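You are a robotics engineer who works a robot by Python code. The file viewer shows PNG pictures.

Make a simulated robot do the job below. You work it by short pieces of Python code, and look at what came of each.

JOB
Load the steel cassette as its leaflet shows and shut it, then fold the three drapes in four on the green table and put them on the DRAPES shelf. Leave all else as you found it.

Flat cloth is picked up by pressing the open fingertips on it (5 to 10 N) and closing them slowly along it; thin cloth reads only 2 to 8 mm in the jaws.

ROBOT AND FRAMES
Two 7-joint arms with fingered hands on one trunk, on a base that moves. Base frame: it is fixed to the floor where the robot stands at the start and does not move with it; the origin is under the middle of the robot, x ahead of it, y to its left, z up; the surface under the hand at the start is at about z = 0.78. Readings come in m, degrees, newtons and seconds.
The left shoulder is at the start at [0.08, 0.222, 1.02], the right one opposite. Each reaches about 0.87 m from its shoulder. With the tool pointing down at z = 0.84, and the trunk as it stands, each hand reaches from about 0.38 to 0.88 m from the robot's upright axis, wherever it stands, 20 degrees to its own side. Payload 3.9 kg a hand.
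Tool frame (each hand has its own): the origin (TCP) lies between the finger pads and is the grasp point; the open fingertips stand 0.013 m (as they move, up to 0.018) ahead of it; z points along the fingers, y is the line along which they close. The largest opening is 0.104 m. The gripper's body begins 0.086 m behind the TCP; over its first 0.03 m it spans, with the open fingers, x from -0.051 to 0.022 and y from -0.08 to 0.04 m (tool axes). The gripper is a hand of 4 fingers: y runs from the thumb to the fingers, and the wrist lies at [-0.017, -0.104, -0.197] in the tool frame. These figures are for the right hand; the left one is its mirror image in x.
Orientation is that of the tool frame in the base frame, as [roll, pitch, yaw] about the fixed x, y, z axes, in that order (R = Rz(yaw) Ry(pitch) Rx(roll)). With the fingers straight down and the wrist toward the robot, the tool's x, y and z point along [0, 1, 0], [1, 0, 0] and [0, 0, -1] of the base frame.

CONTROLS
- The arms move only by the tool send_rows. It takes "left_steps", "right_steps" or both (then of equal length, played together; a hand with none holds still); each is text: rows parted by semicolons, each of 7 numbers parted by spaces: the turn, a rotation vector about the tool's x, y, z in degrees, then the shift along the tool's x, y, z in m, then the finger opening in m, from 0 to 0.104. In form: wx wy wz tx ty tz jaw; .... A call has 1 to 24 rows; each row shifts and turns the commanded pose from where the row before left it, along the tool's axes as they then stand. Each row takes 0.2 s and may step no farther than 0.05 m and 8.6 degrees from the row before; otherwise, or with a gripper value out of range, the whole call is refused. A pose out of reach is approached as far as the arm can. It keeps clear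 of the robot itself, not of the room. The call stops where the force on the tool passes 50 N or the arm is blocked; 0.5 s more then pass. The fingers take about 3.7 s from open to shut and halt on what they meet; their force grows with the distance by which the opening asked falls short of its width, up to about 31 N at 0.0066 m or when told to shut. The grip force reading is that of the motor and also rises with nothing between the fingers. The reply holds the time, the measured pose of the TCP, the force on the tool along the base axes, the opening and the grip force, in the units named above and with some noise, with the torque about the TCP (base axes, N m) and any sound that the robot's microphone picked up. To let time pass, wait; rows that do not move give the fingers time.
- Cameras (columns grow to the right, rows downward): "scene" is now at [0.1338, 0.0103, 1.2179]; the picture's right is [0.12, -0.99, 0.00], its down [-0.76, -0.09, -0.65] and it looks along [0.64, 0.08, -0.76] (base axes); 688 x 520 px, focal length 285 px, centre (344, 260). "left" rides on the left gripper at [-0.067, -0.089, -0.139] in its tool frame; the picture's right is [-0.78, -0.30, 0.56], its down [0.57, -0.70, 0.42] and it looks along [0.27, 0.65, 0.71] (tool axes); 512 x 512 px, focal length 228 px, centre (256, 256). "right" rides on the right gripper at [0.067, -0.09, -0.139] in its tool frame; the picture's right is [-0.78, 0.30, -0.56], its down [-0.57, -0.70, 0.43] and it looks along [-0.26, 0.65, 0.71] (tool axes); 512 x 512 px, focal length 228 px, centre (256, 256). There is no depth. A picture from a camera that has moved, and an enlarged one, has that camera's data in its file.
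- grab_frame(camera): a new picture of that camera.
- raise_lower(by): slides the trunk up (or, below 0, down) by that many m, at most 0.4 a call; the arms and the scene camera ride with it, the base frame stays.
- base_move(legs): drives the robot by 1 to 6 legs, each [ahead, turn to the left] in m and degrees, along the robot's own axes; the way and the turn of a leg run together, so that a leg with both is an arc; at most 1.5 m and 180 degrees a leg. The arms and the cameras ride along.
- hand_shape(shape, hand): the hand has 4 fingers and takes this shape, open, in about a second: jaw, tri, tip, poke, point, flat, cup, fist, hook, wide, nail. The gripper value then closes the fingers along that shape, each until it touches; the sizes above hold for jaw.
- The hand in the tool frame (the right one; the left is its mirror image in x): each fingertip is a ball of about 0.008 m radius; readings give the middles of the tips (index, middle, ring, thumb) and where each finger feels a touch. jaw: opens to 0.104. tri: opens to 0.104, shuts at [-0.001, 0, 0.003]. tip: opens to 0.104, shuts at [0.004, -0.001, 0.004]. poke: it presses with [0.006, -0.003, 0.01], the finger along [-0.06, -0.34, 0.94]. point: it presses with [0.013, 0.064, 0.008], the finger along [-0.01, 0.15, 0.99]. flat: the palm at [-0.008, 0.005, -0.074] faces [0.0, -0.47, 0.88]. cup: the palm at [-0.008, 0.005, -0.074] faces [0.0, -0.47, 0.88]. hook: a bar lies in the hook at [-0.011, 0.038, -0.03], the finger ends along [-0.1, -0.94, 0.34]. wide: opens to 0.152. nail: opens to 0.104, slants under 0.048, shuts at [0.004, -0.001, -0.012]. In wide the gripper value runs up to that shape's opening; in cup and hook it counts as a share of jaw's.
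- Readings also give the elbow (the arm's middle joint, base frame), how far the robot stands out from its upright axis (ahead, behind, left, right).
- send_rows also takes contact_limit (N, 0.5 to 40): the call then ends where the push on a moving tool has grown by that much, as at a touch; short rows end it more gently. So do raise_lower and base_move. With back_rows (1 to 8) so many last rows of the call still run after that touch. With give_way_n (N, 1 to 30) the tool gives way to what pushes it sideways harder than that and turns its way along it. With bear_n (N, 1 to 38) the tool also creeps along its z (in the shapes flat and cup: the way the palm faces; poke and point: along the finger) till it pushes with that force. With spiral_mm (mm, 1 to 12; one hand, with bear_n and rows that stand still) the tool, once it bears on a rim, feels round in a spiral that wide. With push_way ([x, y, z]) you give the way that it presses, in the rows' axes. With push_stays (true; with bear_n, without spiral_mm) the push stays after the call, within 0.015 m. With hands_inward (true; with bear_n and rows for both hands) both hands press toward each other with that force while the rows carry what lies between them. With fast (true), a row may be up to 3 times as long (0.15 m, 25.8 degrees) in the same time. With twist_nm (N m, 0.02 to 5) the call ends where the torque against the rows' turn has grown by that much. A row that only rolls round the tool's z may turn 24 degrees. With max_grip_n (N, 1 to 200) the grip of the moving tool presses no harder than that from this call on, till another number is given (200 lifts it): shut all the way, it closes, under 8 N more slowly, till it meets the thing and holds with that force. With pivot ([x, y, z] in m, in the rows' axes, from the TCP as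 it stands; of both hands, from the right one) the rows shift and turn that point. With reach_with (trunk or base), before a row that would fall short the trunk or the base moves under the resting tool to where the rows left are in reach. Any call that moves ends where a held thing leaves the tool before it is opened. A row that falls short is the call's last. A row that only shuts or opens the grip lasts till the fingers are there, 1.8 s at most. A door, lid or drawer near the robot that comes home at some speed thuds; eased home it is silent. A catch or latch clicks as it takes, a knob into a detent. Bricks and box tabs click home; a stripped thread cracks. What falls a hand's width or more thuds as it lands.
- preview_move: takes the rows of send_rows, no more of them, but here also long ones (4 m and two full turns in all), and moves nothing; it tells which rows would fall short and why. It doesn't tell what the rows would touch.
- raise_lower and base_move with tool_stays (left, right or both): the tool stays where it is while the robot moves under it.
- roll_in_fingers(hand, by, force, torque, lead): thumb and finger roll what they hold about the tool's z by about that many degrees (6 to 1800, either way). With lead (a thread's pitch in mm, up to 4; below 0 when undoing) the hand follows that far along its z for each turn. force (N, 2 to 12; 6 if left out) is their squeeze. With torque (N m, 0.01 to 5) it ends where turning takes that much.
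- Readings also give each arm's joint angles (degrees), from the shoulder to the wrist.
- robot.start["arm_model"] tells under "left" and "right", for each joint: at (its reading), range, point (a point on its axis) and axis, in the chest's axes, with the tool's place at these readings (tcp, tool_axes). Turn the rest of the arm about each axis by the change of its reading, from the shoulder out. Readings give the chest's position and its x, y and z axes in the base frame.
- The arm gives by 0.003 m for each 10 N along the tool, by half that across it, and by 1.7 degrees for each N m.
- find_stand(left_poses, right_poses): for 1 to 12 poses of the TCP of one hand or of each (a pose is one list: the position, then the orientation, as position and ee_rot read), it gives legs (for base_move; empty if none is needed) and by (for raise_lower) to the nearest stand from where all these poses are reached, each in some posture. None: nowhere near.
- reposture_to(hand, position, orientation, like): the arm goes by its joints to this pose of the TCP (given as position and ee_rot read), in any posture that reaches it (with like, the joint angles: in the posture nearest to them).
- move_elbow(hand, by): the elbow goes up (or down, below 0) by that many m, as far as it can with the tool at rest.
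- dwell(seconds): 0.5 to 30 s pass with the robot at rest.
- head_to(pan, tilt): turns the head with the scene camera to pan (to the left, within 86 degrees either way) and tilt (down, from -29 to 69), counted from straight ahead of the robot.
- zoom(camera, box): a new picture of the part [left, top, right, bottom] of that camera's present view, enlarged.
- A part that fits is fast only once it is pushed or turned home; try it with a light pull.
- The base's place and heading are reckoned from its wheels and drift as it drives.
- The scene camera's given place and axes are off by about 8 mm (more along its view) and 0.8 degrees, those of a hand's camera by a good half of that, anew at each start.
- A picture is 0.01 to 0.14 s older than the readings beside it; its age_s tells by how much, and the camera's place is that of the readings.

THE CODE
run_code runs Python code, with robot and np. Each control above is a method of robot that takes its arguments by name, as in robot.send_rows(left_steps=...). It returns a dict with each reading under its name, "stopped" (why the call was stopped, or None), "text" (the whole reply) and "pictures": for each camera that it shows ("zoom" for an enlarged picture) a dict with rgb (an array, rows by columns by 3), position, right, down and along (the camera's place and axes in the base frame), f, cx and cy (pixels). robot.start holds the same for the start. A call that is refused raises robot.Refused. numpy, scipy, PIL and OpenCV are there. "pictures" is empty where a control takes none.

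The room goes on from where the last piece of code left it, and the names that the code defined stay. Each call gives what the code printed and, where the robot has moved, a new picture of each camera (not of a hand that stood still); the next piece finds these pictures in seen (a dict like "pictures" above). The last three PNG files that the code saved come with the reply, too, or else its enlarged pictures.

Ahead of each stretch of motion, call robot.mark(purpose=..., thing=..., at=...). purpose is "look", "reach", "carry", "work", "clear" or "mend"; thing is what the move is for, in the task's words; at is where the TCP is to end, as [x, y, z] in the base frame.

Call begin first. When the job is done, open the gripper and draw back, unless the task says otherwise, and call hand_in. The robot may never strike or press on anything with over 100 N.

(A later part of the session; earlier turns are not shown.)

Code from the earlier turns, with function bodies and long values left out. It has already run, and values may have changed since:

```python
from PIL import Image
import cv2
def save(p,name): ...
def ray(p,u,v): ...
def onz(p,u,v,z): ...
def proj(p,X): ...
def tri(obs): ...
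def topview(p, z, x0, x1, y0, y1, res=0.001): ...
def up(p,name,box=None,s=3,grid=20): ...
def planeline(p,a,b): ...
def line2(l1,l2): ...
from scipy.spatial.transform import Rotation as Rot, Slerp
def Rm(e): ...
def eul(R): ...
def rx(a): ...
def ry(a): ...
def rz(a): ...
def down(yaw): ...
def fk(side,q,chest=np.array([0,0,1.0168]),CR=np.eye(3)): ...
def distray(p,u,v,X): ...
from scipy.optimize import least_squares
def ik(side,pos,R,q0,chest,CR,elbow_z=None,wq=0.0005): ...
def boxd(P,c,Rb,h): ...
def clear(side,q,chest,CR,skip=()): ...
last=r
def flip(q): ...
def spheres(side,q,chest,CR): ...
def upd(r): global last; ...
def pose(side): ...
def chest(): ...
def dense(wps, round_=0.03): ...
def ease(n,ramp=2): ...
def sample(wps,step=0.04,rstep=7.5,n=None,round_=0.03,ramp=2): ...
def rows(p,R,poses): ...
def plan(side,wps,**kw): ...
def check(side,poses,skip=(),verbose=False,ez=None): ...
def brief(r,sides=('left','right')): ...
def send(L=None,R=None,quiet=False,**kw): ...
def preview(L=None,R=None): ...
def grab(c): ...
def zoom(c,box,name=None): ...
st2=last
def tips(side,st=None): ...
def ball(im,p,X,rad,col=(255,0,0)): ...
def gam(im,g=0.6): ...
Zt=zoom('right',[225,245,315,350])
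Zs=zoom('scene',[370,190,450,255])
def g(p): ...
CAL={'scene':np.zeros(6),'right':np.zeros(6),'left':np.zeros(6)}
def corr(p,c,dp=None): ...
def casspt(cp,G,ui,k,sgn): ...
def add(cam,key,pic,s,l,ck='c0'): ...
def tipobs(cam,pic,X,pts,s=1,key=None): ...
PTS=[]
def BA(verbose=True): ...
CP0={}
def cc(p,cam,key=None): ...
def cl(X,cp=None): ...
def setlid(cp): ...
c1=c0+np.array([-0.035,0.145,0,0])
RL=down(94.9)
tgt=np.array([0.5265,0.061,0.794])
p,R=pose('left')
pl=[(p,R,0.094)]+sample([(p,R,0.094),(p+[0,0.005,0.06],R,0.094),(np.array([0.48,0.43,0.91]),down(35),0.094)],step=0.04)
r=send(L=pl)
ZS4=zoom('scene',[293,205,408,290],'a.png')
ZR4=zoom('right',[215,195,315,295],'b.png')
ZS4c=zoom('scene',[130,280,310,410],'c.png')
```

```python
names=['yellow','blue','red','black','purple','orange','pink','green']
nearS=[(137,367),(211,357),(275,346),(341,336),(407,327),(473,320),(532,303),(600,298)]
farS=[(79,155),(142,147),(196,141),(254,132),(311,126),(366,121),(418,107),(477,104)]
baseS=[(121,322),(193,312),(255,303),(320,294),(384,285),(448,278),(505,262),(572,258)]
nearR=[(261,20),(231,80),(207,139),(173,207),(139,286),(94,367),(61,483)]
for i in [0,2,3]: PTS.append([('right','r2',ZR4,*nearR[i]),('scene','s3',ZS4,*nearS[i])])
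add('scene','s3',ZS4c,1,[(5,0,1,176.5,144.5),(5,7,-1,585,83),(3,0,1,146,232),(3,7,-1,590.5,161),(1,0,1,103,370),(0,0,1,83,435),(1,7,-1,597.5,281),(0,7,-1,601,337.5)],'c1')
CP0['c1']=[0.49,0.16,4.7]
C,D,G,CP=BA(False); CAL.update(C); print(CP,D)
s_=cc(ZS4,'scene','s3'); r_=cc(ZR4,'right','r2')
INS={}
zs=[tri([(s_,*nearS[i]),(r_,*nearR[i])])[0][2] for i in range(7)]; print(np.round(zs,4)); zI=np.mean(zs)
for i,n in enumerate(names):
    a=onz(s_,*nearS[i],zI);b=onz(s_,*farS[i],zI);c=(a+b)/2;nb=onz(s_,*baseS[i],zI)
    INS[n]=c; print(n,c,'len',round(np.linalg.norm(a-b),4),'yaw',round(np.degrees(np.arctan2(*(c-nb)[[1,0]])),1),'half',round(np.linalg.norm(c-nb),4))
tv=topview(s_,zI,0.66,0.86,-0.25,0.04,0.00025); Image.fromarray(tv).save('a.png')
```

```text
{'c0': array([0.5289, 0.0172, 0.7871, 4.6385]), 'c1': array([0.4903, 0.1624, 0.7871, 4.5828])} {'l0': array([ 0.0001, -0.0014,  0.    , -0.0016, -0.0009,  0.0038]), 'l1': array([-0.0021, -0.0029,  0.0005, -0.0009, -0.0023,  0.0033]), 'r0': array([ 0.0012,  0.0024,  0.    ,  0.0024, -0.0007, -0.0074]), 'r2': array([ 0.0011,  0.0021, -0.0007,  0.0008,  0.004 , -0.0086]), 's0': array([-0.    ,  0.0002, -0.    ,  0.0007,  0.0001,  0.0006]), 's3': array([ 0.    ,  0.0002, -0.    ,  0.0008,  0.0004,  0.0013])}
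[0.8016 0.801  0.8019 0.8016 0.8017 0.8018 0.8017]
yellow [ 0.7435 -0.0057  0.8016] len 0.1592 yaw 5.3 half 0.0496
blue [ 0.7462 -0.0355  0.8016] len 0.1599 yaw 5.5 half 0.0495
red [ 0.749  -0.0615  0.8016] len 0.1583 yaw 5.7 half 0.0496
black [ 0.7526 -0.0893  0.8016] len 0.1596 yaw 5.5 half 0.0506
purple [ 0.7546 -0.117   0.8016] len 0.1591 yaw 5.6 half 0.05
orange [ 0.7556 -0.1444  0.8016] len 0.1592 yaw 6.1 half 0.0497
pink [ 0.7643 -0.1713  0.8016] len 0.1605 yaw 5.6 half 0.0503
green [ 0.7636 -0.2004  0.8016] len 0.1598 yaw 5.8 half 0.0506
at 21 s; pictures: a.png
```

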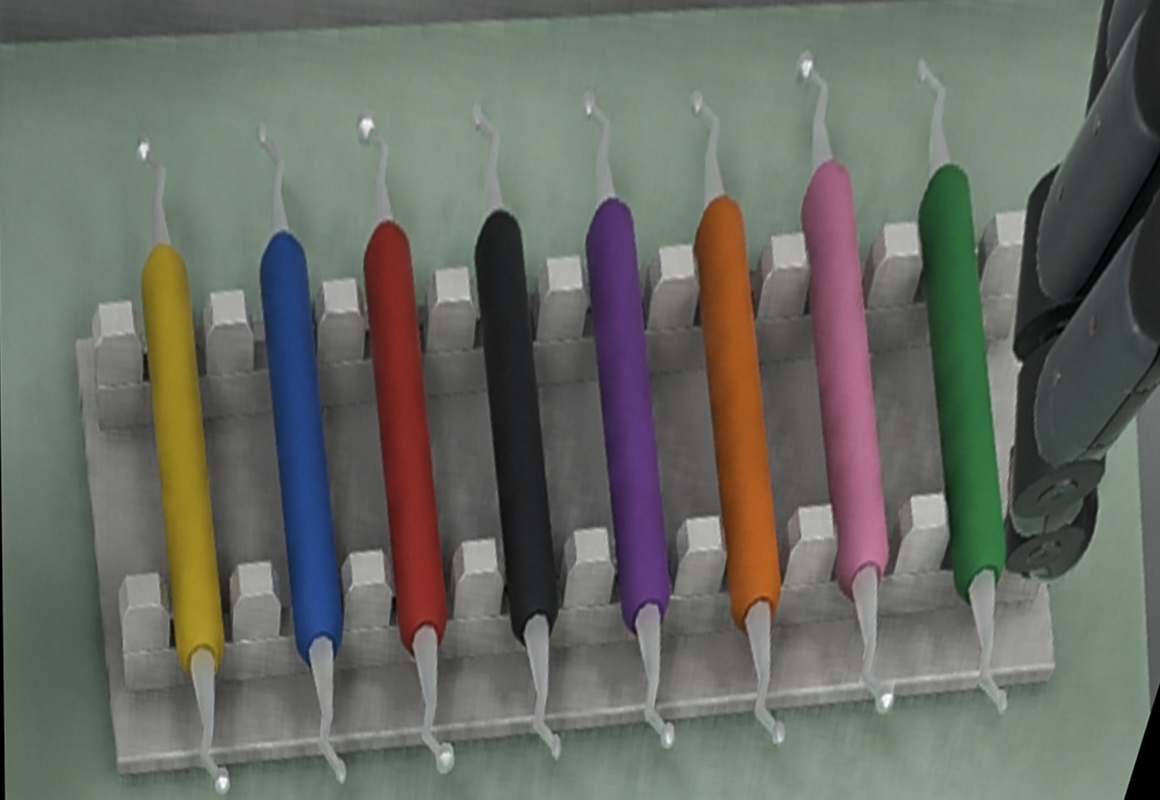

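```python
p2,R2m=np.array(st2['right_position']),Rm(st2['right_ee_rot'])
zt=cc(Zt,'right'); zr=cc(ZR4,'right')
zs_=cc(Zs,'scene','s3'); zs_=dict(zs_,position=zs_['position']-D['r2'][:3])
def tl(X): return R2m.T@(X-p2)
for nm,o in dict(iDIP=[(zt,420/2,110/2),(zs_,323/1.5,648/1.5)],iPIP=[(zr,325,207),(zs_,313/1.5,610/1.5)],tIP=[(zt,335/2,690/2),(zs_,583/1.5,557/1.5)]).items():
    X,e=tri(o); print(nm,tl(X),e)
for xx in [0.008,0.010,0.012,0.014]:
    for nm,uv in dict(tIP=(335/2,690/2),tMCP=(575/2,655/2)).items():
        o,d=ray(zt,*uv); o=tl(o); d=R2m.T@d; print(nm,o+d*(xx-o[0])/d[0])
print('cam in tool',tl(zt['position']))
print(st2['right_fingertips'])
```

```text
iDIP [ 0.0179  0.0224 -0.009 ] [0.0001, 0.0001]
iPIP [ 0.0192  0.0302 -0.0302] [0.0001, 0.0001]
tIP [ 0.0091 -0.0288 -0.0151] [0.0005, 0.0005]
tIP [ 0.008  -0.0269 -0.0115]
tMCP [ 0.008  -0.0323 -0.0395]
tIP [ 0.01   -0.0293 -0.0158]
tMCP [ 0.01   -0.0345 -0.0428]
tIP [ 0.012  -0.0317 -0.02  ]
tMCP [ 0.012  -0.0367 -0.046 ]
tIP [ 0.014  -0.034  -0.0242]
tMCP [ 0.014  -0.0388 -0.0493]
cam in tool [ 0.0666 -0.0962 -0.1356]
[[0.0079, 0.0144, 0.0041], [-0.0109, -0.0038, -0.0469], [-0.0295, -0.007, -0.0543], [0.0003, -0.0182, 0.0027]]
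at 21 s; pictures: none, as the robot has not moved
```

```python
PC=np.array([0.0039,-0.0015,0.0034]); yp=np.array([0.0073,0.0254,0.0012]);yp/=np.linalg.norm(yp)
zp=np.array([0,0,1.])-yp*yp[2];zp/=np.linalg.norm(zp); PF=np.array([np.cross(yp,zp),yp,zp]).T
LEAN=-30
def pinchR(yaw,lean=LEAN,roll=0): return rz(yaw)@rx(roll)@ry(lean)@down(180)@PF.T
def tcp_for(X,R): return np.array(X)-R@PC
c1=CP['c1'].copy(); setlid(c1)
ORDER=['red','orange','yellow','green','blue','purple','pink','black']
def slot(n,cp=None):
    cp=c1 if cp is None else cp
    return cp[:3]+rz(cp[3])@np.array([0,(3.5-ORDER.index(n))*0.028,0.015])
RG=pinchR(5.6);RP=pinchR(c1[3]); print(eul(RG))
ch,CR=chest(); q=np.array(last['right_joint angles'])
for nm,p,R in [('yellow up',INS['yellow']+[0,0,0.03],RG),('green up',INS['green']+[0,0,0.03],RG),('pink up',INS['pink']+[0,0,0.03],RG),('red slot',slot('red'),RP),('black slot',slot('black'),RP)]:
  for ez in [0.92,1.0]:
    qq,e,a=ik('right',tcp_for(p,R),R,q,ch,CR,elbow_z=ez); print(nm,qq.round(0),round(e,3),{k:v for k,v in clear('right',qq,ch,CR).items() if v[0]<0.1})
off=-D['r2'][:3]
pl=plan('right',[(tcp_for(INS['red']+[-0.035,-0.02,0.05],RG)+off,RG,0.0148),(tcp_for(INS['red']+[-0.003,0,0.021],RG)+off,RG,0.0148)],step=0.03)
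check('right',pl);preview(R=pl)
```

```text
[168.5095  28.0146 167.3865]
yellow up [ 60.  28. -37.  76.  70. -55. -49.] 0.0 {'shelf': (0.044, 'wrist'), 'lid': (0.062, 'hand'), 'table': (0.068, 'hand')}
yellow up [ 74.  41. -65.  77.  91. -38. -45.] 0.0 {'shelf': (0.044, 'wrist'), 'lid': (0.062, 'hand'), 'table': (0.068, 'hand')}
green up [ 54.  37. -18.  67.  81. -68. -74.] 0.0 {'shelf': (0.036, 'fore'), 'chair': (0.073, 'neck'), 'table': (0.068, 'hand')}
green up [ 67.  54. -53.  67. 112. -51. -77.] 0.0 {'shelf': (0.033, 'cap'), 'chair': (0.073, 'neck'), 'table': (0.068, 'hand')}
pink up [ 55.  36. -21.  68.  80. -66. -71.] 0.0 {'shelf': (0.035, 'fore'), 'chair': (0.093, 'neck'), 'table': (0.068, 'hand')}
pink up [ 68.  52. -55.  68. 110. -48. -73.] 0.0 {'shelf': (0.033, 'fore'), 'chair': (0.093, 'neck'), 'table': (0.068, 'hand')}
red slot [ 68.  14. -74. 101.  25. -56.  21.] 0.0 {'lid': (0.073, 'hand'), 'table': (0.038, 'hand')}
red slot [ 83.  20. -87. 102.  28. -47.  38.] 0.0 {'lid': (0.073, 'hand'), 'table': (0.038, 'hand')}
black slot [ 52.  49. -65. 129.  33. -50.   8.] 0.0 {'lid': (0.073, 'hand'), 'table': (0.038, 'hand')}
black slot [ 69.  56. -82. 129.  29. -39.  25.] 0.0 {'lid': (0.073, 'hand'), 'table': (0.038, 'hand')}
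end q [ 58.  37. -38.  78.  78. -53. -54.] {'shelf': (0.042, 'wrist', 5), 'lid': (0.102, 'hand', 6), 'tab': (0.2, 'hand', 7), 'wall': (0.118, 'hand', 8), 'chair': (0.132, 'hand', 0), 'table': (0.059, 'hand', 8)}
every row is in reach
right fingertips at the last pose, as now bent (base frame): [[0.744, -0.046, 0.823], [0.733, -0.074, 0.872], [0.745, -0.081, 0.888], [0.746, -0.081, 0.823]]
at 21 s; pictures: scene
```

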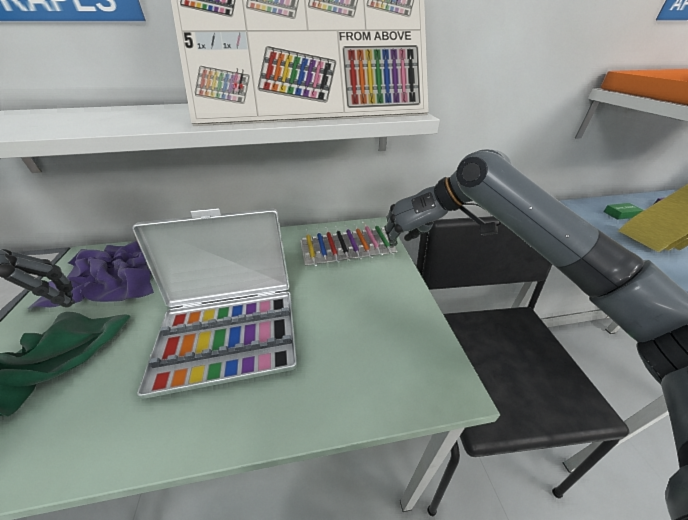

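```python
def setjaw(pl,j): return [(p,R,j) for p,R,_ in pl]
robot.mark(purpose='reach',thing='red instrument',at=list(tcp_for(INS['red'],RG)))
r=send(R=setjaw(pl,0.0148)); print(r['right_fingertips'])
st5=last
ZR5=zoom('right',[170,190,370,390]); q=cc(ZR5,'right')
def overlay_rack(Z,q,name,s=2):
    im=gam(Z['rgb'])
    for X in tips('right')[[0,3]]: ball(im,q,X,0.0079)
    for n,c in INS.items():
        for sg in (-1,1):
            u=proj(q,c+rz(5.6)@np.array([sg*0.05,0,0])); cv2.circle(im,(int(u[0]),int(u[1])),2,(0,255,255),-1)
    Image.fromarray(cv2.resize(im,None,fx=s,fy=s,interpolation=cv2.INTER_CUBIC)).save(name)
overlay_rack(ZR5,q,'a.png')
ZS5=zoom('scene',[293,190,408,280],'b.png')
```

```text
t=23.3 stop=None
 right p=[0.7463, -0.0632, 0.8283] rot=[168.7, 27.9, 167.5] F=[-0.1, 0.7, 0.0] M=[-0.06, -0.02, -0.07] open=0.0128 grip=0.0 q=[57.6, 36.2, -37.9, 77.6, 77.8, -53.8, -54.6] elbow=[0.336, -0.332, 0.9261]
  | right joints allow a turn about the tool's z of: [200.0, -60.0]
[[0.0077, 0.0147, 0.0057], [-0.0107, -0.0038, -0.045], [-0.0295, -0.007, -0.0543], [0.0, -0.0157, 0.0031]]
at 23 s; pictures: scene, right, a.png, b.png
```

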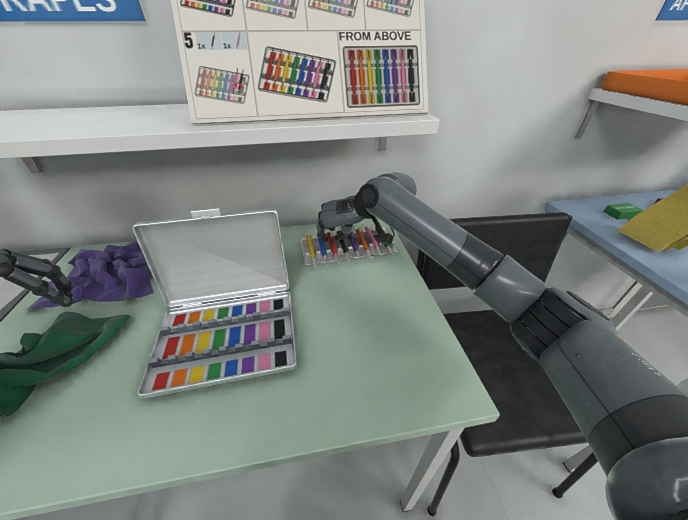

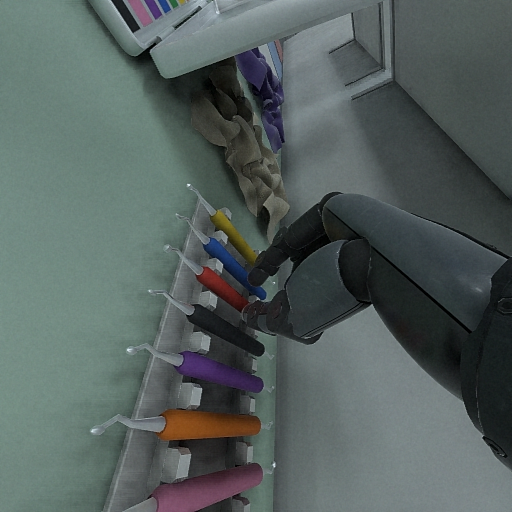

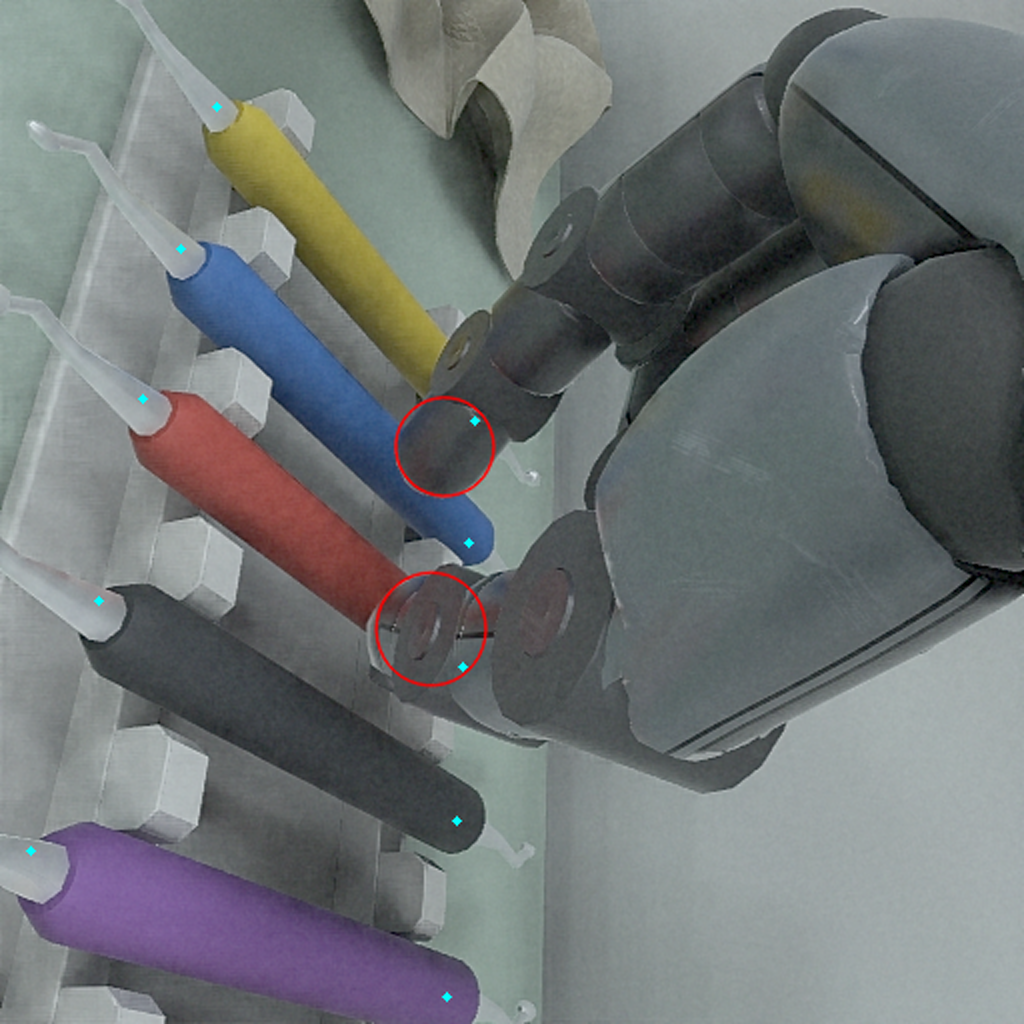

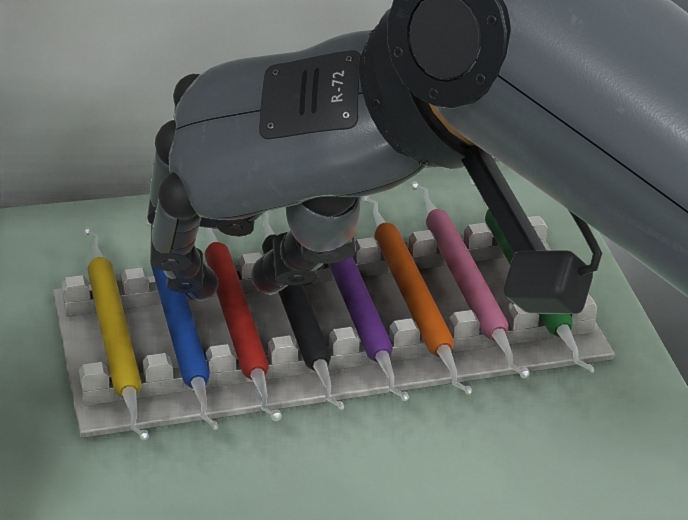

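```python
ZR5b=zoom('right',[70,170,330,480]); up(g(ZR5b),'a.png',None,2,40)
ZS5t=zoom('scene',[315,225,355,255]); im=gam(ZS5t['rgb']); qs=cc(ZS5t,'scene','s3')
for X in tips('right')[[0,3]]: ball(im,qs,X+D['r2'][:3],0.0079)
Image.fromarray(im).save('b.png')
ZR5t=zoom('right',[230,250,310,340]); im=gam(ZR5t['rgb']); qs=cc(ZR5t,'right')
for X in tips('right')[[0,3]]: ball(im,qs,X,0.0079)
Image.fromarray(cv2.resize(im,None,fx=2,fy=2,interpolation=cv2.INTER_CUBIC)).save('c.png')
print([k for k in robot.grab_frame(camera='right').keys()])
```

```text
['stopped', 'text', 'taken', 'pictures']
at 23 s; pictures: a.png, b.png, c.png
```

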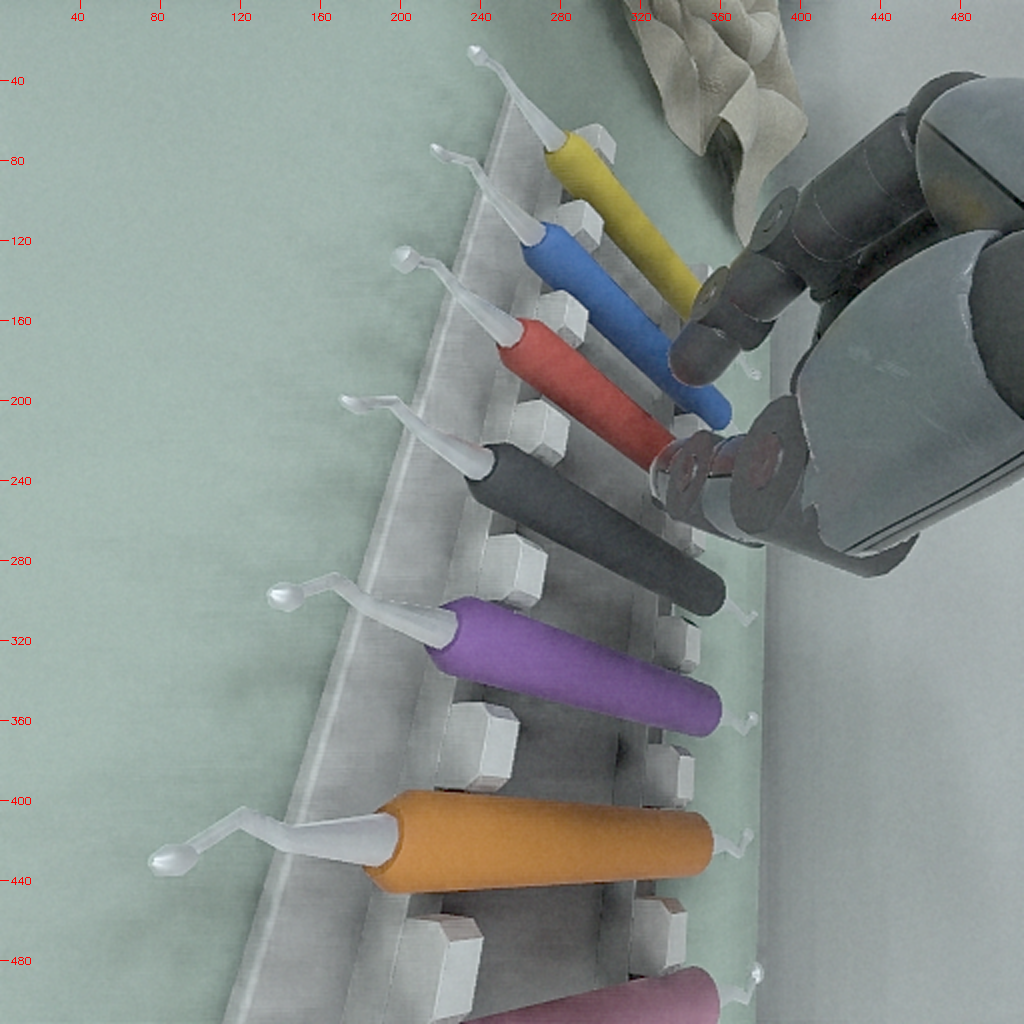

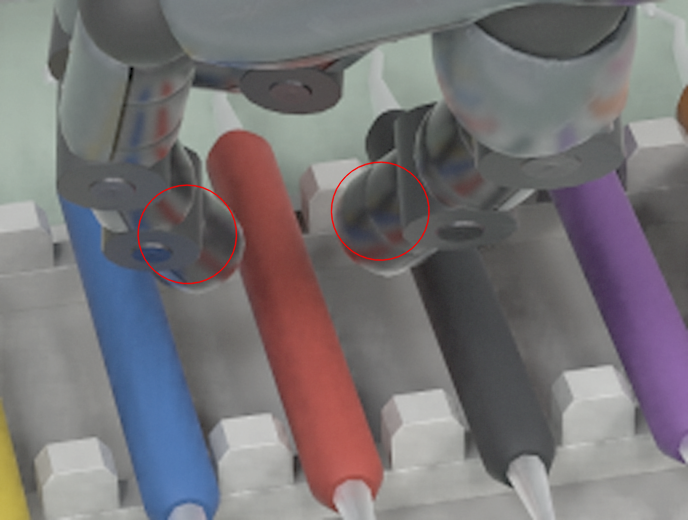

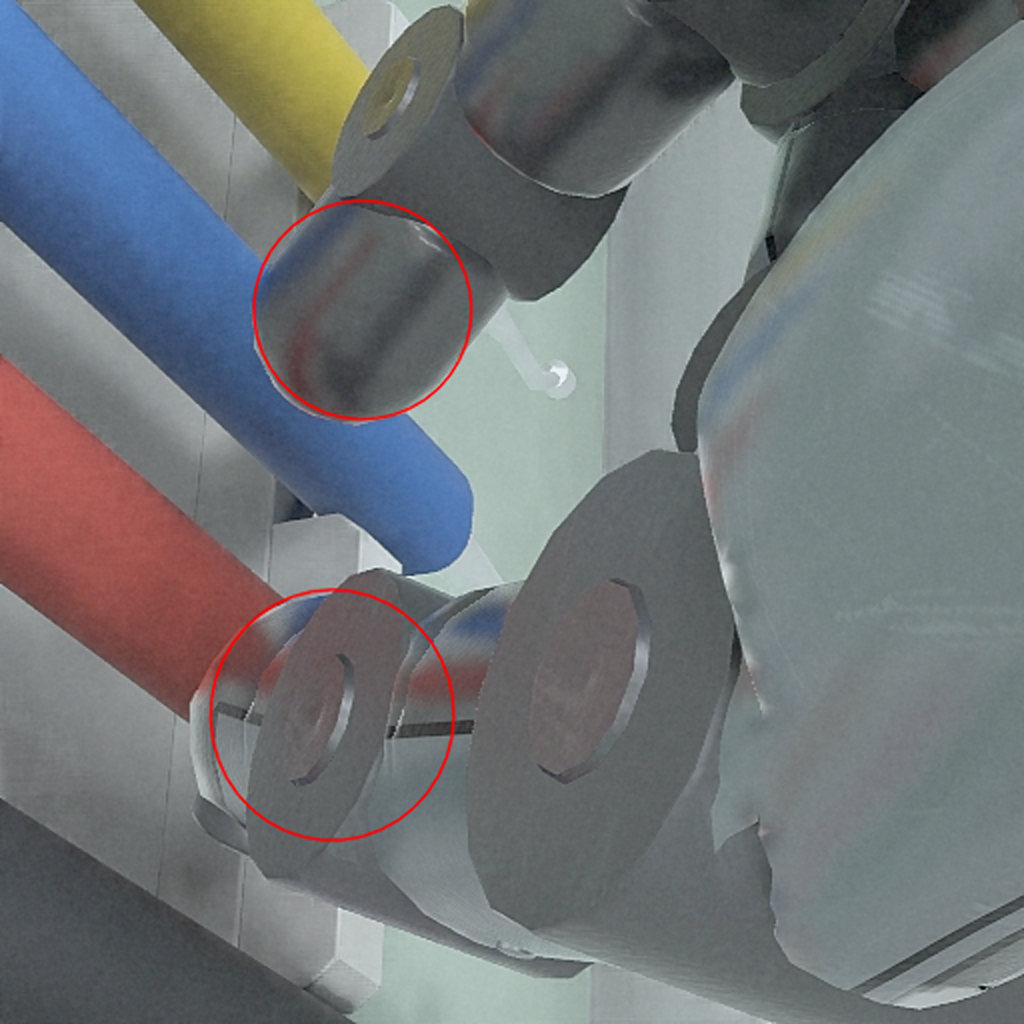

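```python
near5=dict(yellow=(477,56),blue=(438,151),red=(403,259),black=(350,403),purple=(285,597),orange=(171,860))
far5=dict(yellow=(755,374),black=(751,615),purple=(752,720),orange=(747,836),pink=(757,972))
PTS[:]=[]
for i,n in enumerate(names):
    l=[('scene','s3',ZS4,*nearS[i])]
    if i<7: l.append(('right','r2',ZR4,*nearR[i]))
    if n in near5: l.append(('right','r5',ZR5b,near5[n][0]/2,near5[n][1]/2))
    if len(l)>1: PTS.append(l)
    if n in far5: PTS.append([('scene','s3',ZS4,*farS[i]),('right','r5',ZR5b,far5[n][0]/2,far5[n][1]/2)])
C,D,G,CP=BA(); CAL.update(C)
a=cc(ZR5t,'right','r5'); b=cc(ZS5t,'scene','s3')
Ti,e1=tri([(a,360/2,314/2),(b,194,243)]); Tt,e2=tri([(a,317/2,718/2),(b,384,224)])
print(Ti,e1,Tt,e2,'told',tips('right')[[0,3]])
s_=cc(ZS4,'scene','s3'); zI=np.mean([tri([(cc(o[2],o[0],o[1]),o[3],o[4]) for o in l])[0][2] for l in PTS]); print(zI)
for i,n in enumerate(names): INS[n]=(onz(s_,*nearS[i],zI)+onz(s_,*farS[i],zI))/2
print('rel red',rz(-5.6)@(Ti-INS['red']),rz(-5.6)@(Tt-INS['red']),np.linalg.norm(Ti-Tt))
```

```text
('right', 'r2', 14, 0.36)
('left', 'l0', 18, 0.3)
('scene', 's3', 8, 0.29)
('right', 'r0', 11, 0.54)
('scene', 's0', 4, 0.22)
('left', 'l1', 12, 0.41)
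('scene', 's3', 8, 0.56)
('right', 'tip', array([-0.6, -0.1,  0.4,  0.6,  0.4, -1. ]))
('right', 'tip', array([ 0.2,  0.7,  0.9,  0.7,  0.1, -0.2]))
('right', 'tip', array([-0.3, -0.2, -0.1, -0.2, -0.4, -0.7]))
('right', 'tip', array([ 0. ,  0.3,  0.6, -0.4, -0.6, -0.6]))
('right', 'tip', array([-0. , -0.1, -0.4, -0.6, -0.8, -0.8, -0.8]))
('right', 'tip', array([0.9, 0.8, 0.4, 0.3, 0.4]))
('left', 'tip', array([ 0.2,  0.4,  0.1, -0.3, -0.2]))
('left', 'tip', array([-0.3, -0. , -0.1, -0.2,  0.2, -0.4]))
('left', 'tip', array([ 0. ,  0.3, -0.1,  0.5]))
('scene', 'tip', array([-0.2, -0.1,  0.1,  0.4,  0.1,  0.5]))
('pt', array([ 0.6654, -0.0155,  0.8015]), array([-0.1, -0.3, -0.3,  0.3, -0.2, -0.3]))
('pt', array([0.8222, 0.004 , 0.8025]), array([ 0. , -0.2, -0.1, -0. ]))
('pt', array([ 0.668 , -0.0455,  0.8011]), array([ 0. ,  0.2,  0.1, -0.6,  0.2,  0.5]))
('pt', array([ 0.671 , -0.0717,  0.8019]), array([ 0. , -0.1, -0.4, -0.4,  0.3,  0.2]))
('pt', array([ 0.6738, -0.0993,  0.8016]), array([ 0.2,  0.8,  0.9,  0.3,  0.4, -0. ]))
('pt', array([ 0.8311, -0.0793,  0.8025]), array([-0.2,  0.6,  0.4,  0.2]))
('pt', array([ 0.677 , -0.1271,  0.8017]), array([-0. , -0.6, -0.4,  0.4, -0.6, -0.6]))
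('pt', array([ 0.8326, -0.1072,  0.8033]), array([ 0.2, -0.5, -0.4, -0.3]))
('pt', array([ 0.6775, -0.1548,  0.8018]), array([ 0. ,  0. ,  0.1,  0.1, -0.1, -0. ]))
('pt', array([ 0.8333, -0.134 ,  0.8034]), array([ 0.1, -0.1, -0.1, -0.1]))
('pt', array([ 0.6859, -0.1816,  0.8018]), array([-0.1, -0.3, -0.6, -0.2]))
('pt', array([ 0.8391, -0.1601,  0.8054]), array([-0.3,  0.3,  0.3,  0.5]))
{'scene': array([ 0.0061, -0.0012, -0.0053, -0.0174, -0.0111, -0.0077]), 'right': array([-0.003 ,  0.0062, -0.0011,  0.0061, -0.0048, -0.0148]), 'left': array([-0.0008,  0.0017, -0.0043,  0.0015,  0.0052, -0.0081])} 
 {'l0': array([ 0.0002, -0.0017,  0.0001, -0.0019, -0.001 ,  0.0041]), 'l1': array([-0.0019, -0.0034,  0.0006, -0.0009, -0.0025,  0.0038]), 'r0': array([ 0.0013,  0.002 ,  0.0004,  0.0023, -0.001 , -0.0058]), 'r2': array([ 0.0017,  0.0014, -0.0009,  0.0019,  0.0064, -0.0073]), 'r5': array([-0.0007,  0.0015, -0.0003,  0.0008, -0.0005, -0.003 ]), 's0': array([-0.    ,  0.0002, -0.    ,  0.0007,  0.0001,  0.0006]), 's3': array([ 0.0001,  0.0002,  0.0001,  0.0007, -0.0002,  0.0018])} 
G [ 0.028   0.0104 -0.0803 -0.0504 -0.0233  0.0235  0.0508  0.0803] rad [0.0078 0.008 ] {'c0': array([0.529 , 0.0167, 0.7872, 4.7079]), 'c1': array([0.49  , 0.1618, 0.7872, 4.7313])}
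[ 0.7441 -0.0457  0.8216] [0.0002, 0.0002] [ 0.7463 -0.0767  0.8209] [0.0001, 0.0001] told [[ 0.7443 -0.0468  0.8223]
 [ 0.7459 -0.0783  0.8229]]
0.8023790761004167
rel red [-0.0031  0.0162  0.0192] [-0.004  -0.0148  0.0185] 0.03103890435886052
at 23 s; pictures: none, as the robot has not moved
```

```python
p,R=pose('right')
mid=(Ti+Tt)/2; OFF=(p+R@PC)-mid; print('told minus true',OFF)
d=INS['red']+[0,0,0.002]-mid
r=send(R=[(p+d*[1,1,0.45],R,0.0118),(p+d*[1,1,0.8],R,0.0118),(p+d,R,0.0118)],contact_limit=3)
p,R=pose('right')
r=send(R=[(p,R,0.0)],max_grip_n=8); print(r['right_fingertips'])
zoom('scene',[315,225,355,255],'a.png'); zoom('right',[200,230,330,360],'b.png')
```

```text
told minus true [-0.0008 -0.0024  0.002 ]
t=24.5 stop=None
 right p=[0.7503, -0.064, 0.8117] rot=[168.7, 27.9, 167.5] F=[0.1, 0.8, -0.1] M=[-0.06, 0.01, -0.05] open=0.0099 grip=0.3 q=[57.0, 35.1, -38.3, 75.5, 77.9, -52.6, -56.6] elbow=[0.336, -0.328, 0.9209]
  | right joints allow a turn about the tool's z of: [190.0, -50.0]
t=25.7 stop=None
 right p=[0.7501, -0.064, 0.8119] rot=[168.5, 28.0, 167.5] F=[-0.3, 0.6, 0.6] M=[-0.06, -0.01, -0.08] open=0.0023 grip=8.4 q=[57.0, 35.1, -38.3, 75.6, 77.8, -52.6, -56.5] elbow=[0.336, -0.328, 0.9209]
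  | left_mean force: [-0.08, -0.06, 0.05]
  | right_mean force: [-0.05, 0.88, 0.28]
  | right_touch: [[0.0062, 0.0039, 0.0064], -, -, [0.0022, -0.0058, 0.005]]
  | right joints allow a turn about the tool's z of: [190.0, -50.0]
[[0.0071, 0.0095, 0.0047], [-0.0111, -0.0026, -0.0497], [-0.0295, -0.0065, -0.0581], [-0.0017, -0.0106, 0.0039]]
at 26 s; pictures: scene, right, a.png, b.png
```

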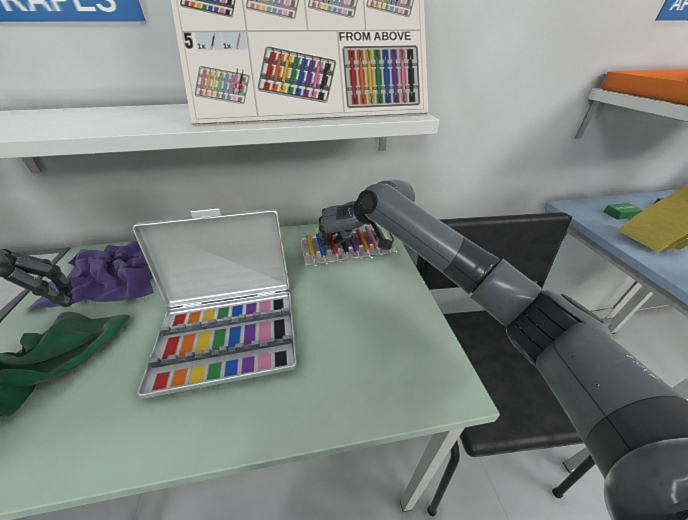

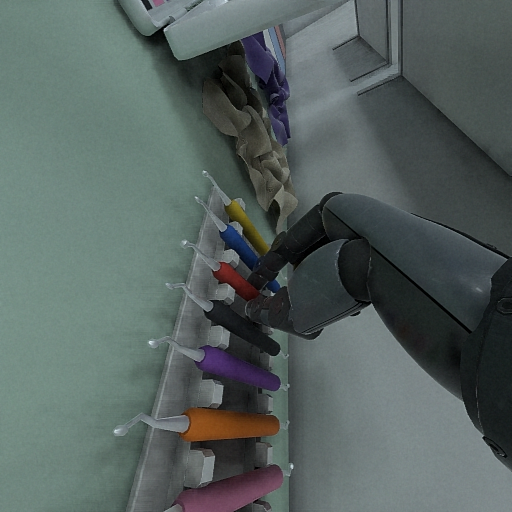

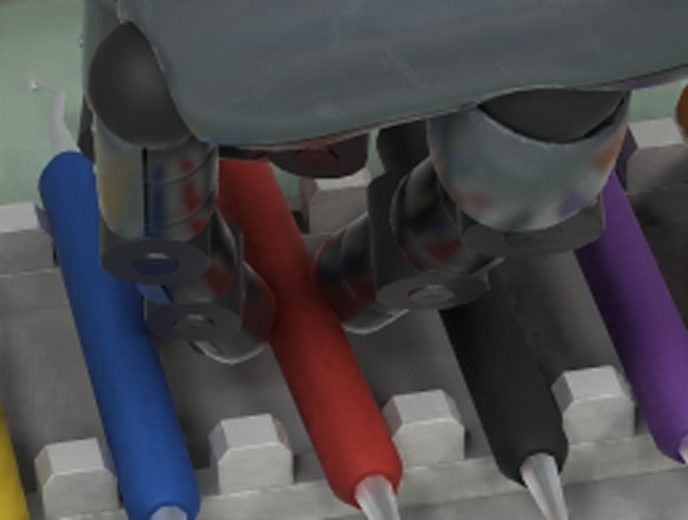

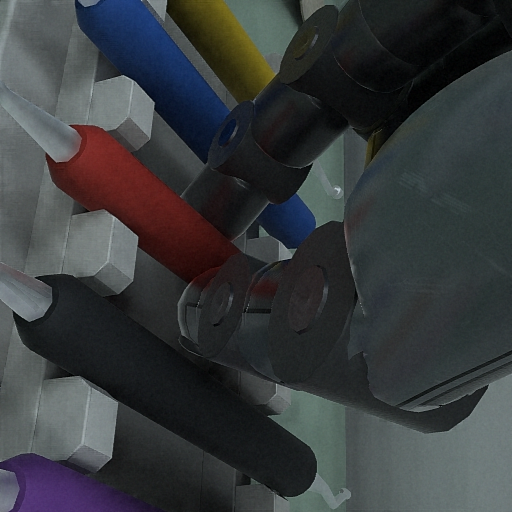

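```python
c1=CP['c1'].copy(); RP=pinchR(c1[3])
robot.mark(purpose='carry',thing='red instrument',at=list(tcp_for(slot('red'),RP)))
p,R=pose('right')
r=send(R=[(p+[0,0,0.005],R,0),(p+[0,0,0.014],R,0),(p+[-0.003,0,0.025],R,0)]); print(r['right_fingertips'])
Za=zoom('scene',[300,205,380,275],'a.png'); Zb=zoom('right',[150,210,330,390],'b.png')
```

```text
t=26.7 stop=None
 right p=[0.7468, -0.0637, 0.8369] rot=[168.7, 28.0, 167.5] F=[-0.1, 0.6, -0.5] M=[-0.03, -0.02, -0.06] open=0.0029 grip=8.0 q=[58.2, 36.3, -37.4, 77.7, 77.7, -54.6, -54.2] elbow=[0.3371, -0.3319, 0.929]
  | right_touch: [[0.0053, 0.0039, 0.0057], -, -, [0.0021, -0.0063, 0.0043]]
  | right joints allow a turn about the tool's z of: [200.0, -50.0]
[[0.0071, 0.0085, 0.0059], [-0.0109, -0.0031, -0.0565], [-0.0298, -0.0054, -0.0644], [-0.0017, -0.0106, 0.0039]]
at 27 s; pictures: scene, right, a.png, b.png
```

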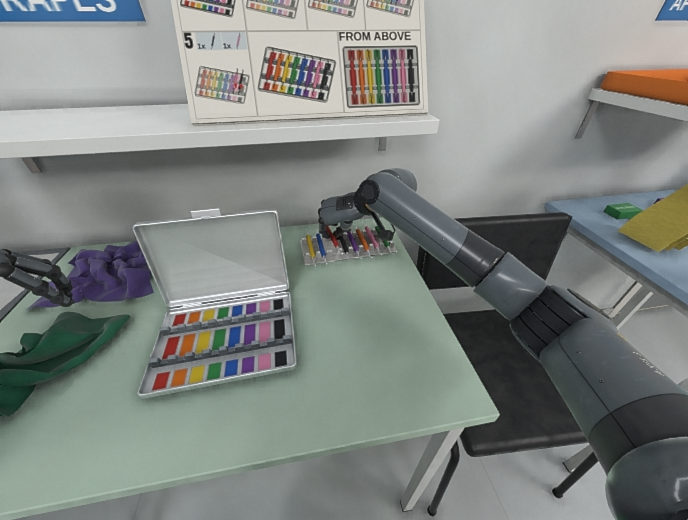

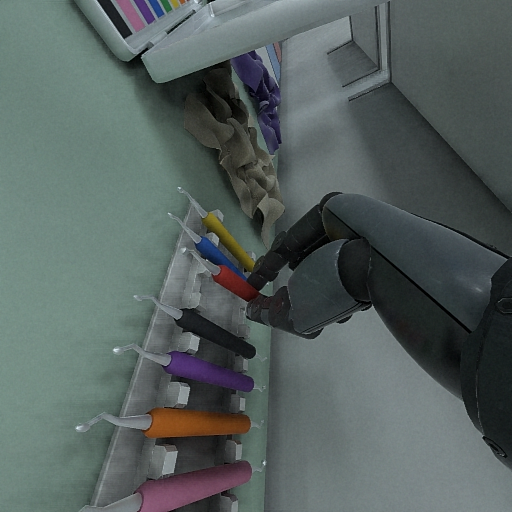

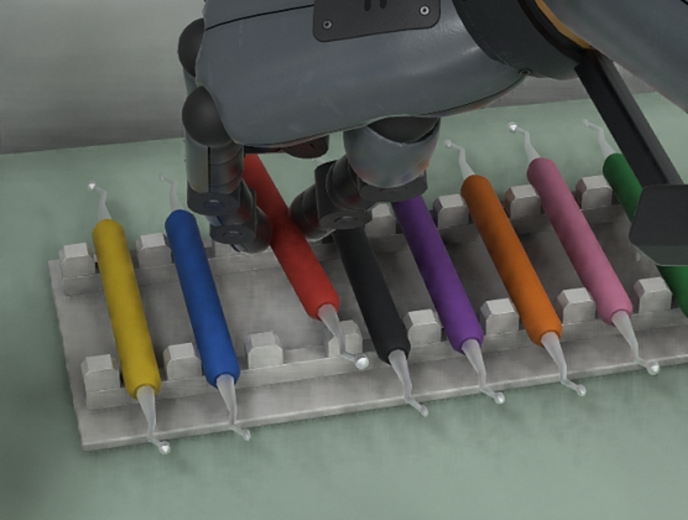

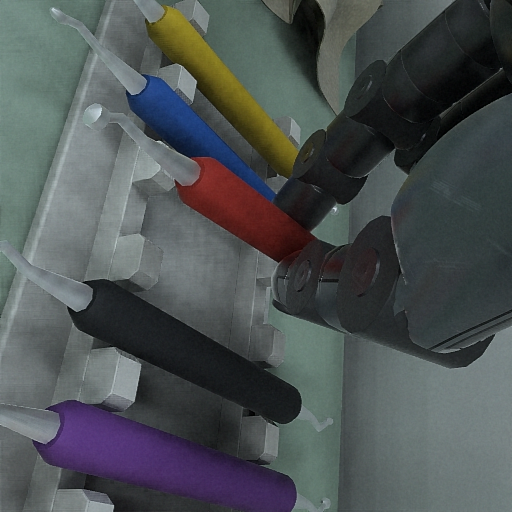

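```python
def hsvmask(rgb,n):
    h=cv2.cvtColor(cv2.GaussianBlur(rgb,(0,0),0.8),cv2.COLOR_RGB2HSV).astype(int);H,S,V=h[...,0]*2,h[...,1],h[...,2]
    def hr(a,b): return ((H-a)%360)<=((b-a)%360)
    m={'red':hr(348,11)&(S>120)&(V>40),'orange':hr(13,35)&(S>140)&(V>50),'yellow':hr(40,64)&(S>140)&(V>45),'green':hr(115,155)&(S>120)&(V>28),
       'blue':hr(205,232)&(S>130)&(V>35),'purple':hr(258,290)&(S>105)&(V>35),'pink':hr(310,346)&(S>55)&(S<150)&(V>60),'black':(V<55)&(S<70)}[n]
    return m.astype(np.uint8)
def rodpts(Z,q,n,c,d,half=0.042,R=0.0055,search=0.004):
    # silhouette points of a rod, searched across its predicted outline
    m=cv2.GaussianBlur(hsvmask(Z['rgb'],n).astype(np.float32),(0,0),0.7); V=cv2.GaussianBlur(Z['rgb'].max(2).astype(np.float32),(0,0),1); out=[]
    from scipy.ndimage import map_coordinates as mc
    for s in np.arange(-half,half+1e-6,0.002):
        X=c+d*s; nrm=np.cross(X-q['position'],d); nrm/=np.linalg.norm(nrm)
        t=np.linspace(-R-search,R+search,160); uv=proj(q,X+np.outer(t,nrm))
        if uv.min()<1 or uv[:,0].max()>m.shape[1]-1 or uv[:,1].max()>m.shape[0]-1: continue
        pr=mc(m,[uv[:,1]-0.5,uv[:,0]-0.5],order=1)>0.5
        if pr.sum()<10 or pr[0] or pr[-1]: continue
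        i=np.where(pr)[0]; w=t[i[-1]]-t[i[0]]
        if abs(w-2*R)<0.0013 and pr[i[0]:i[-1]].mean()>0.85: out.append((uv[i[0]]+uv[i[-1]])/2)
    return np.array(out).reshape(-1,2)
def fitrod(views,n,c,d,base=None,it=2,dbg=None):
    # views: [(Z,q)], returns point and direction
    c=np.array(c,float);d=np.array(d,float)/np.linalg.norm(d)
    for k in range(it):
        P=[rodpts(Z,q,n,c,d,search=0.008 if k==0 else 0.003) for Z,q in views]
        e1=np.cross(d,[0,0,1]);e1/=np.linalg.norm(e1);e2=np.cross(d,e1)
        def mk(x):
            dd=d+e1*x[2]+e2*x[3]; return c+e1*x[0]+e2*x[1],dd/np.linalg.norm(dd)
        def f(x):
            cc_,dd=mk(x);e=[]
            for (Z,q),pp in zip(views,P):
                for u,v in pp:
                    o,r_=ray(q,u,v);nn=np.cross(r_,dd);nn/=np.linalg.norm(nn);e.append((cc_-o)@nn/0.0002)
            return np.r_[e,x[:2]/0.005,x[2:]/0.2]
        s=least_squares(f,np.zeros(4),loss='soft_l1',x_scale=[0.001,0.001,0.02,0.02]); c,d=mk(s.x)
    print('  rod pts',[len(p) for p in P],'rms mm',round(float(np.sqrt((s.fun**2).mean())*0.2),2))
    if dbg:
        ims=[]
        for (Z,q),pp in zip(views,P):
            im=gam(Z['rgb'])
            for u,v in pp: cv2.circle(im,(int(u),int(v)),1,(0,255,255),-1)
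            a,b=proj(q,[c-d*0.05,c+d*0.05]); cv2.line(im,tuple(a.astype(int)),tuple(b.astype(int)),(255,255,255),1)
            ims.append(im[:512])
        Image.fromarray(np.hstack(ims)).save(dbg)
    return c,d
def ang(d): return np.degrees(np.arctan2(d[1],d[0])).round(1),np.degrees(np.arcsin(d[2])).round(1)
qa=cc(Za,'scene','s3');qb=cc(Zb,'right','r5')
p,R=pose('right'); c=p+R@PC-OFF+[0,0,-0.002]
c,d=fitrod([(Za,qa),(Zb,qb)],'red',c,rz(12)@[1,0,0],dbg='a.png'); print(c,ang(d))
nb,e=tri([(qa,327,313),(qb,188,171)]); print(nb,e,(nb-c)@d,np.linalg.norm(np.cross(nb-c,d)))
c=c+d*((nb-c)@d+0.05)
HC=R.T@(c+OFF-p); HD=R.T@d; print('in hand',HC,HD,'pinch',PC)
```

```text
rod pts [20, 21] rms mm 0.06
[ 0.7458 -0.062   0.8273] (np.float64(12.3), np.float64(0.6))
[ 0.6977 -0.0721  0.827 ] [0.0002, 0.0002] -0.04914209436818392 0.00039586792294942993
in hand [ 0.0043 -0.0019  0.006 ] [-0.8063  0.3293  0.4914] pinch [ 0.0039 -0.0015  0.0034]
at 27 s; pictures: a.png
```

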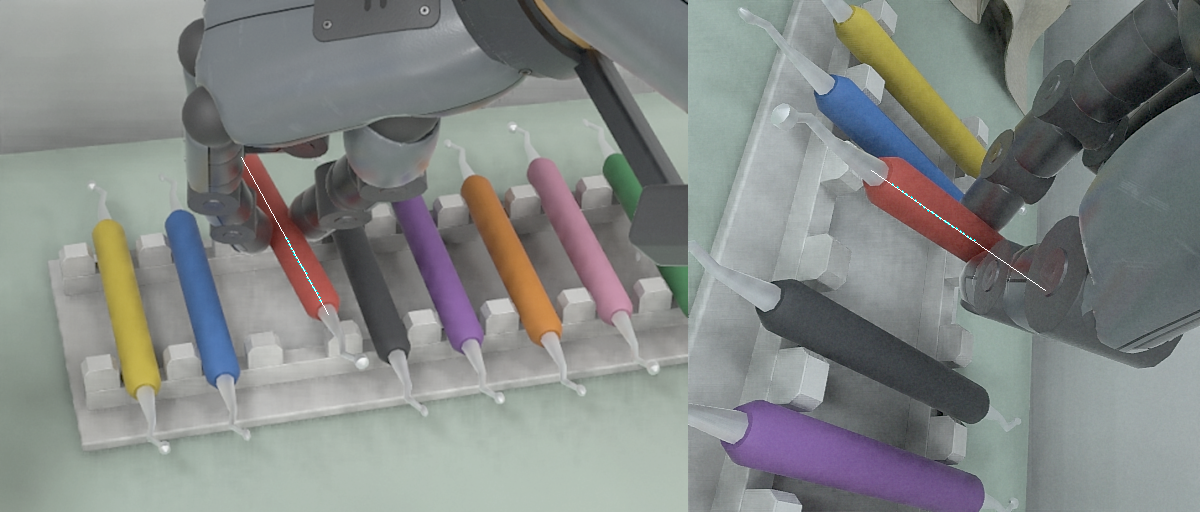

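```python
def align(R,HD,yaw):
    a=R@HD;b=rz(yaw)@np.array([1.,0,0]);v=np.cross(a,b)
    return Rot.from_rotvec(v/max(np.linalg.norm(v),1e-9)*np.arcsin(min(1,np.linalg.norm(v)))).as_matrix()@R
def carry_plan(n,HC,HD,offp,hz=0.018):
    p,R=pose('right'); Rp=align(R,HD,c1[3]); S=slot(n)
    def T(X,R_): return np.array(X)-R_@HC+offp
    cur=p+R@HC-offp
    w=[(T([0.62,min(cur[1],-0.04)*0.6-0.022,0.84],Rp),Rp,0),(T([0.505,-0.02,0.845],Rp),Rp,0)]
    if S[1]>0.11: w.append((T([S[0],S[1]-0.04,0.84],Rp),Rp,0))
    else: w.append((T([S[0],S[1]-0.015,0.838],Rp),Rp,0))
    w.append((T(S+[0,0,hz],Rp),Rp,0))
    return setjaw(plan('right',w,step=0.042,round_=0.045),0)
OFFP=OFF.copy()
pl=carry_plan('red',HC,HD,OFFP); print(len(pl)); check('right',pl); preview(R=pl)
print(np.array([cl(p+R@(HC+HD*0.08),c1) for p,R,_ in pl]).round(3))
```

```text
15
end q [ 57.   5. -64. 101.  18. -70.  13.] {'shelf': (0.048, 'wrist', 0), 'lid': (0.049, 'hand', 4), 'tab': (0.105, 'hand', 10), 'wall': (0.131, 'hand', 0), 'chair': (0.167, 'wrist', 0), 'table': (0.005, 'elbow', 10)}
every row is in reach
right fingertips at the last pose, as now bent (base frame): [[0.482, 0.268, 0.824], [0.463, 0.251, 0.885], [0.475, 0.242, 0.899], [0.482, 0.247, 0.826]]
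[[ 0.302 -0.236  0.044]
 [ 0.276 -0.235  0.047]
 [ 0.237 -0.234  0.05 ]
 [ 0.197 -0.23   0.054]
 [ 0.159 -0.219  0.056]
 [ 0.122 -0.204  0.058]
 [ 0.09  -0.18   0.059]
 [ 0.078 -0.142  0.059]
 [ 0.078 -0.102  0.058]
 [ 0.077 -0.062  0.057]
 [ 0.077 -0.021  0.056]
 [ 0.076  0.019  0.055]
 [ 0.077  0.059  0.05 ]
 [ 0.078  0.084  0.041]
 [ 0.079  0.096  0.035]]
at 27 s; pictures: scene
```

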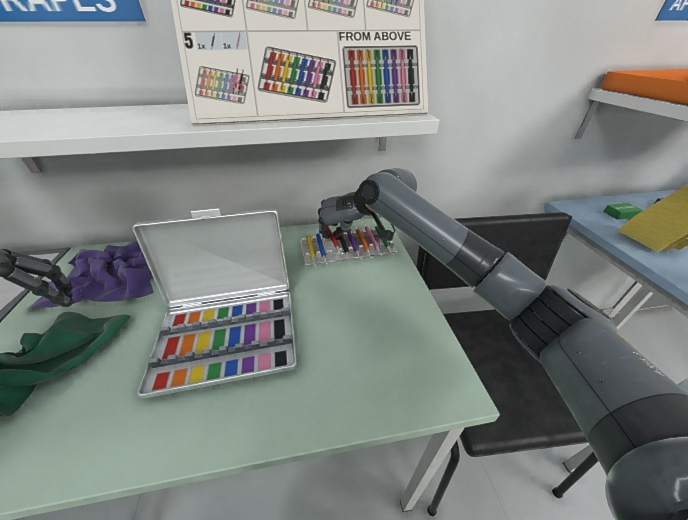

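```python
r=upd(robot.raise_lower(by=0.08,tool_stays='both')); brief(r); print(r['chest position'])
pl=carry_plan('red',HC,HD,OFFP); check('right',pl); preview(R=pl)
```

```text
t=28.5 stop=None
 left p=[0.4789, 0.4321, 0.9102] rot=[180.0, 0.0, 35.2] F=[0.0, 0.0, 0.0] M=[0.0, 0.0, 0.0] open=0.0931 grip=0.0 q=[-3.1, 74.6, 18.5, 106.2, 104.0, -81.2, -42.0] elbow=[0.0889, 0.5051, 1.027]
 right p=[0.7469, -0.0633, 0.8357] rot=[168.5, 27.9, 167.5] F=[0.1, 0.7, -0.4] M=[-0.04, -0.01, -0.05] open=0.0016 grip=8.0 q=[53.7, 33.8, -40.9, 73.6, 78.1, -47.7, -59.9] elbow=[0.3279, -0.3261, 0.9807]
  | right_touch: [[0.007, 0.0038, 0.0068], -, -, [0.004, -0.0073, 0.0046]]
[0.0003, 0.0002, 1.0964]
end q [ 43.   0. -65.  94.   6. -63.   6.] {'shelf': (0.049, 'wrist', 0), 'lid': (0.049, 'hand', 4), 'tab': (0.105, 'hand', 10), 'wall': (0.131, 'hand', 0), 'chair': (0.166, 'wrist', 0), 'table': (0.031, 'elbow', 10)}
every row is in reach
right fingertips at the last pose, as now bent (base frame): [[0.481, 0.269, 0.824], [0.464, 0.251, 0.885], [0.475, 0.243, 0.9], [0.481, 0.246, 0.826]]
at 29 s; pictures: scene
```

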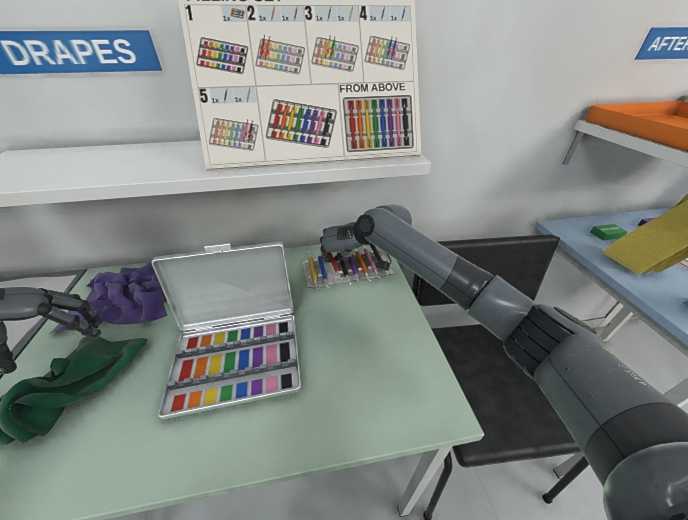

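```python
r=send(R=pl); print(r['right_fingertips'])
Za=zoom('left',[255,130,405,280],'a.png'); Zb=zoom('right',[60,170,380,490],'b.png'); Zc=zoom('scene',[150,300,310,425],'c.png')
```

```text
t=32.1 stop=None
 right p=[0.4827, 0.2579, 0.8301] rot=[168.8, 27.2, 159.9] F=[0.2, 0.6, 0.0] M=[-0.07, 0.03, -0.03] open=0.002 grip=8.2 q=[49.4, 4.4, -69.3, 95.2, 10.1, -61.0, 14.3] elbow=[0.3021, -0.184, 0.914]
  | right_touch: [[0.0069, 0.0035, 0.0059], -, -, [0.0036, -0.0056, 0.0056]]
  | right joints allow a turn about the tool's z of: [40.0, -100.0]
[[0.0079, 0.0089, 0.005], [-0.0109, -0.0031, -0.0565], [-0.0301, -0.0039, -0.0653], [0.0002, -0.0114, 0.0035]]
at 32 s; pictures: scene, right, a.png, b.png, c.png
```

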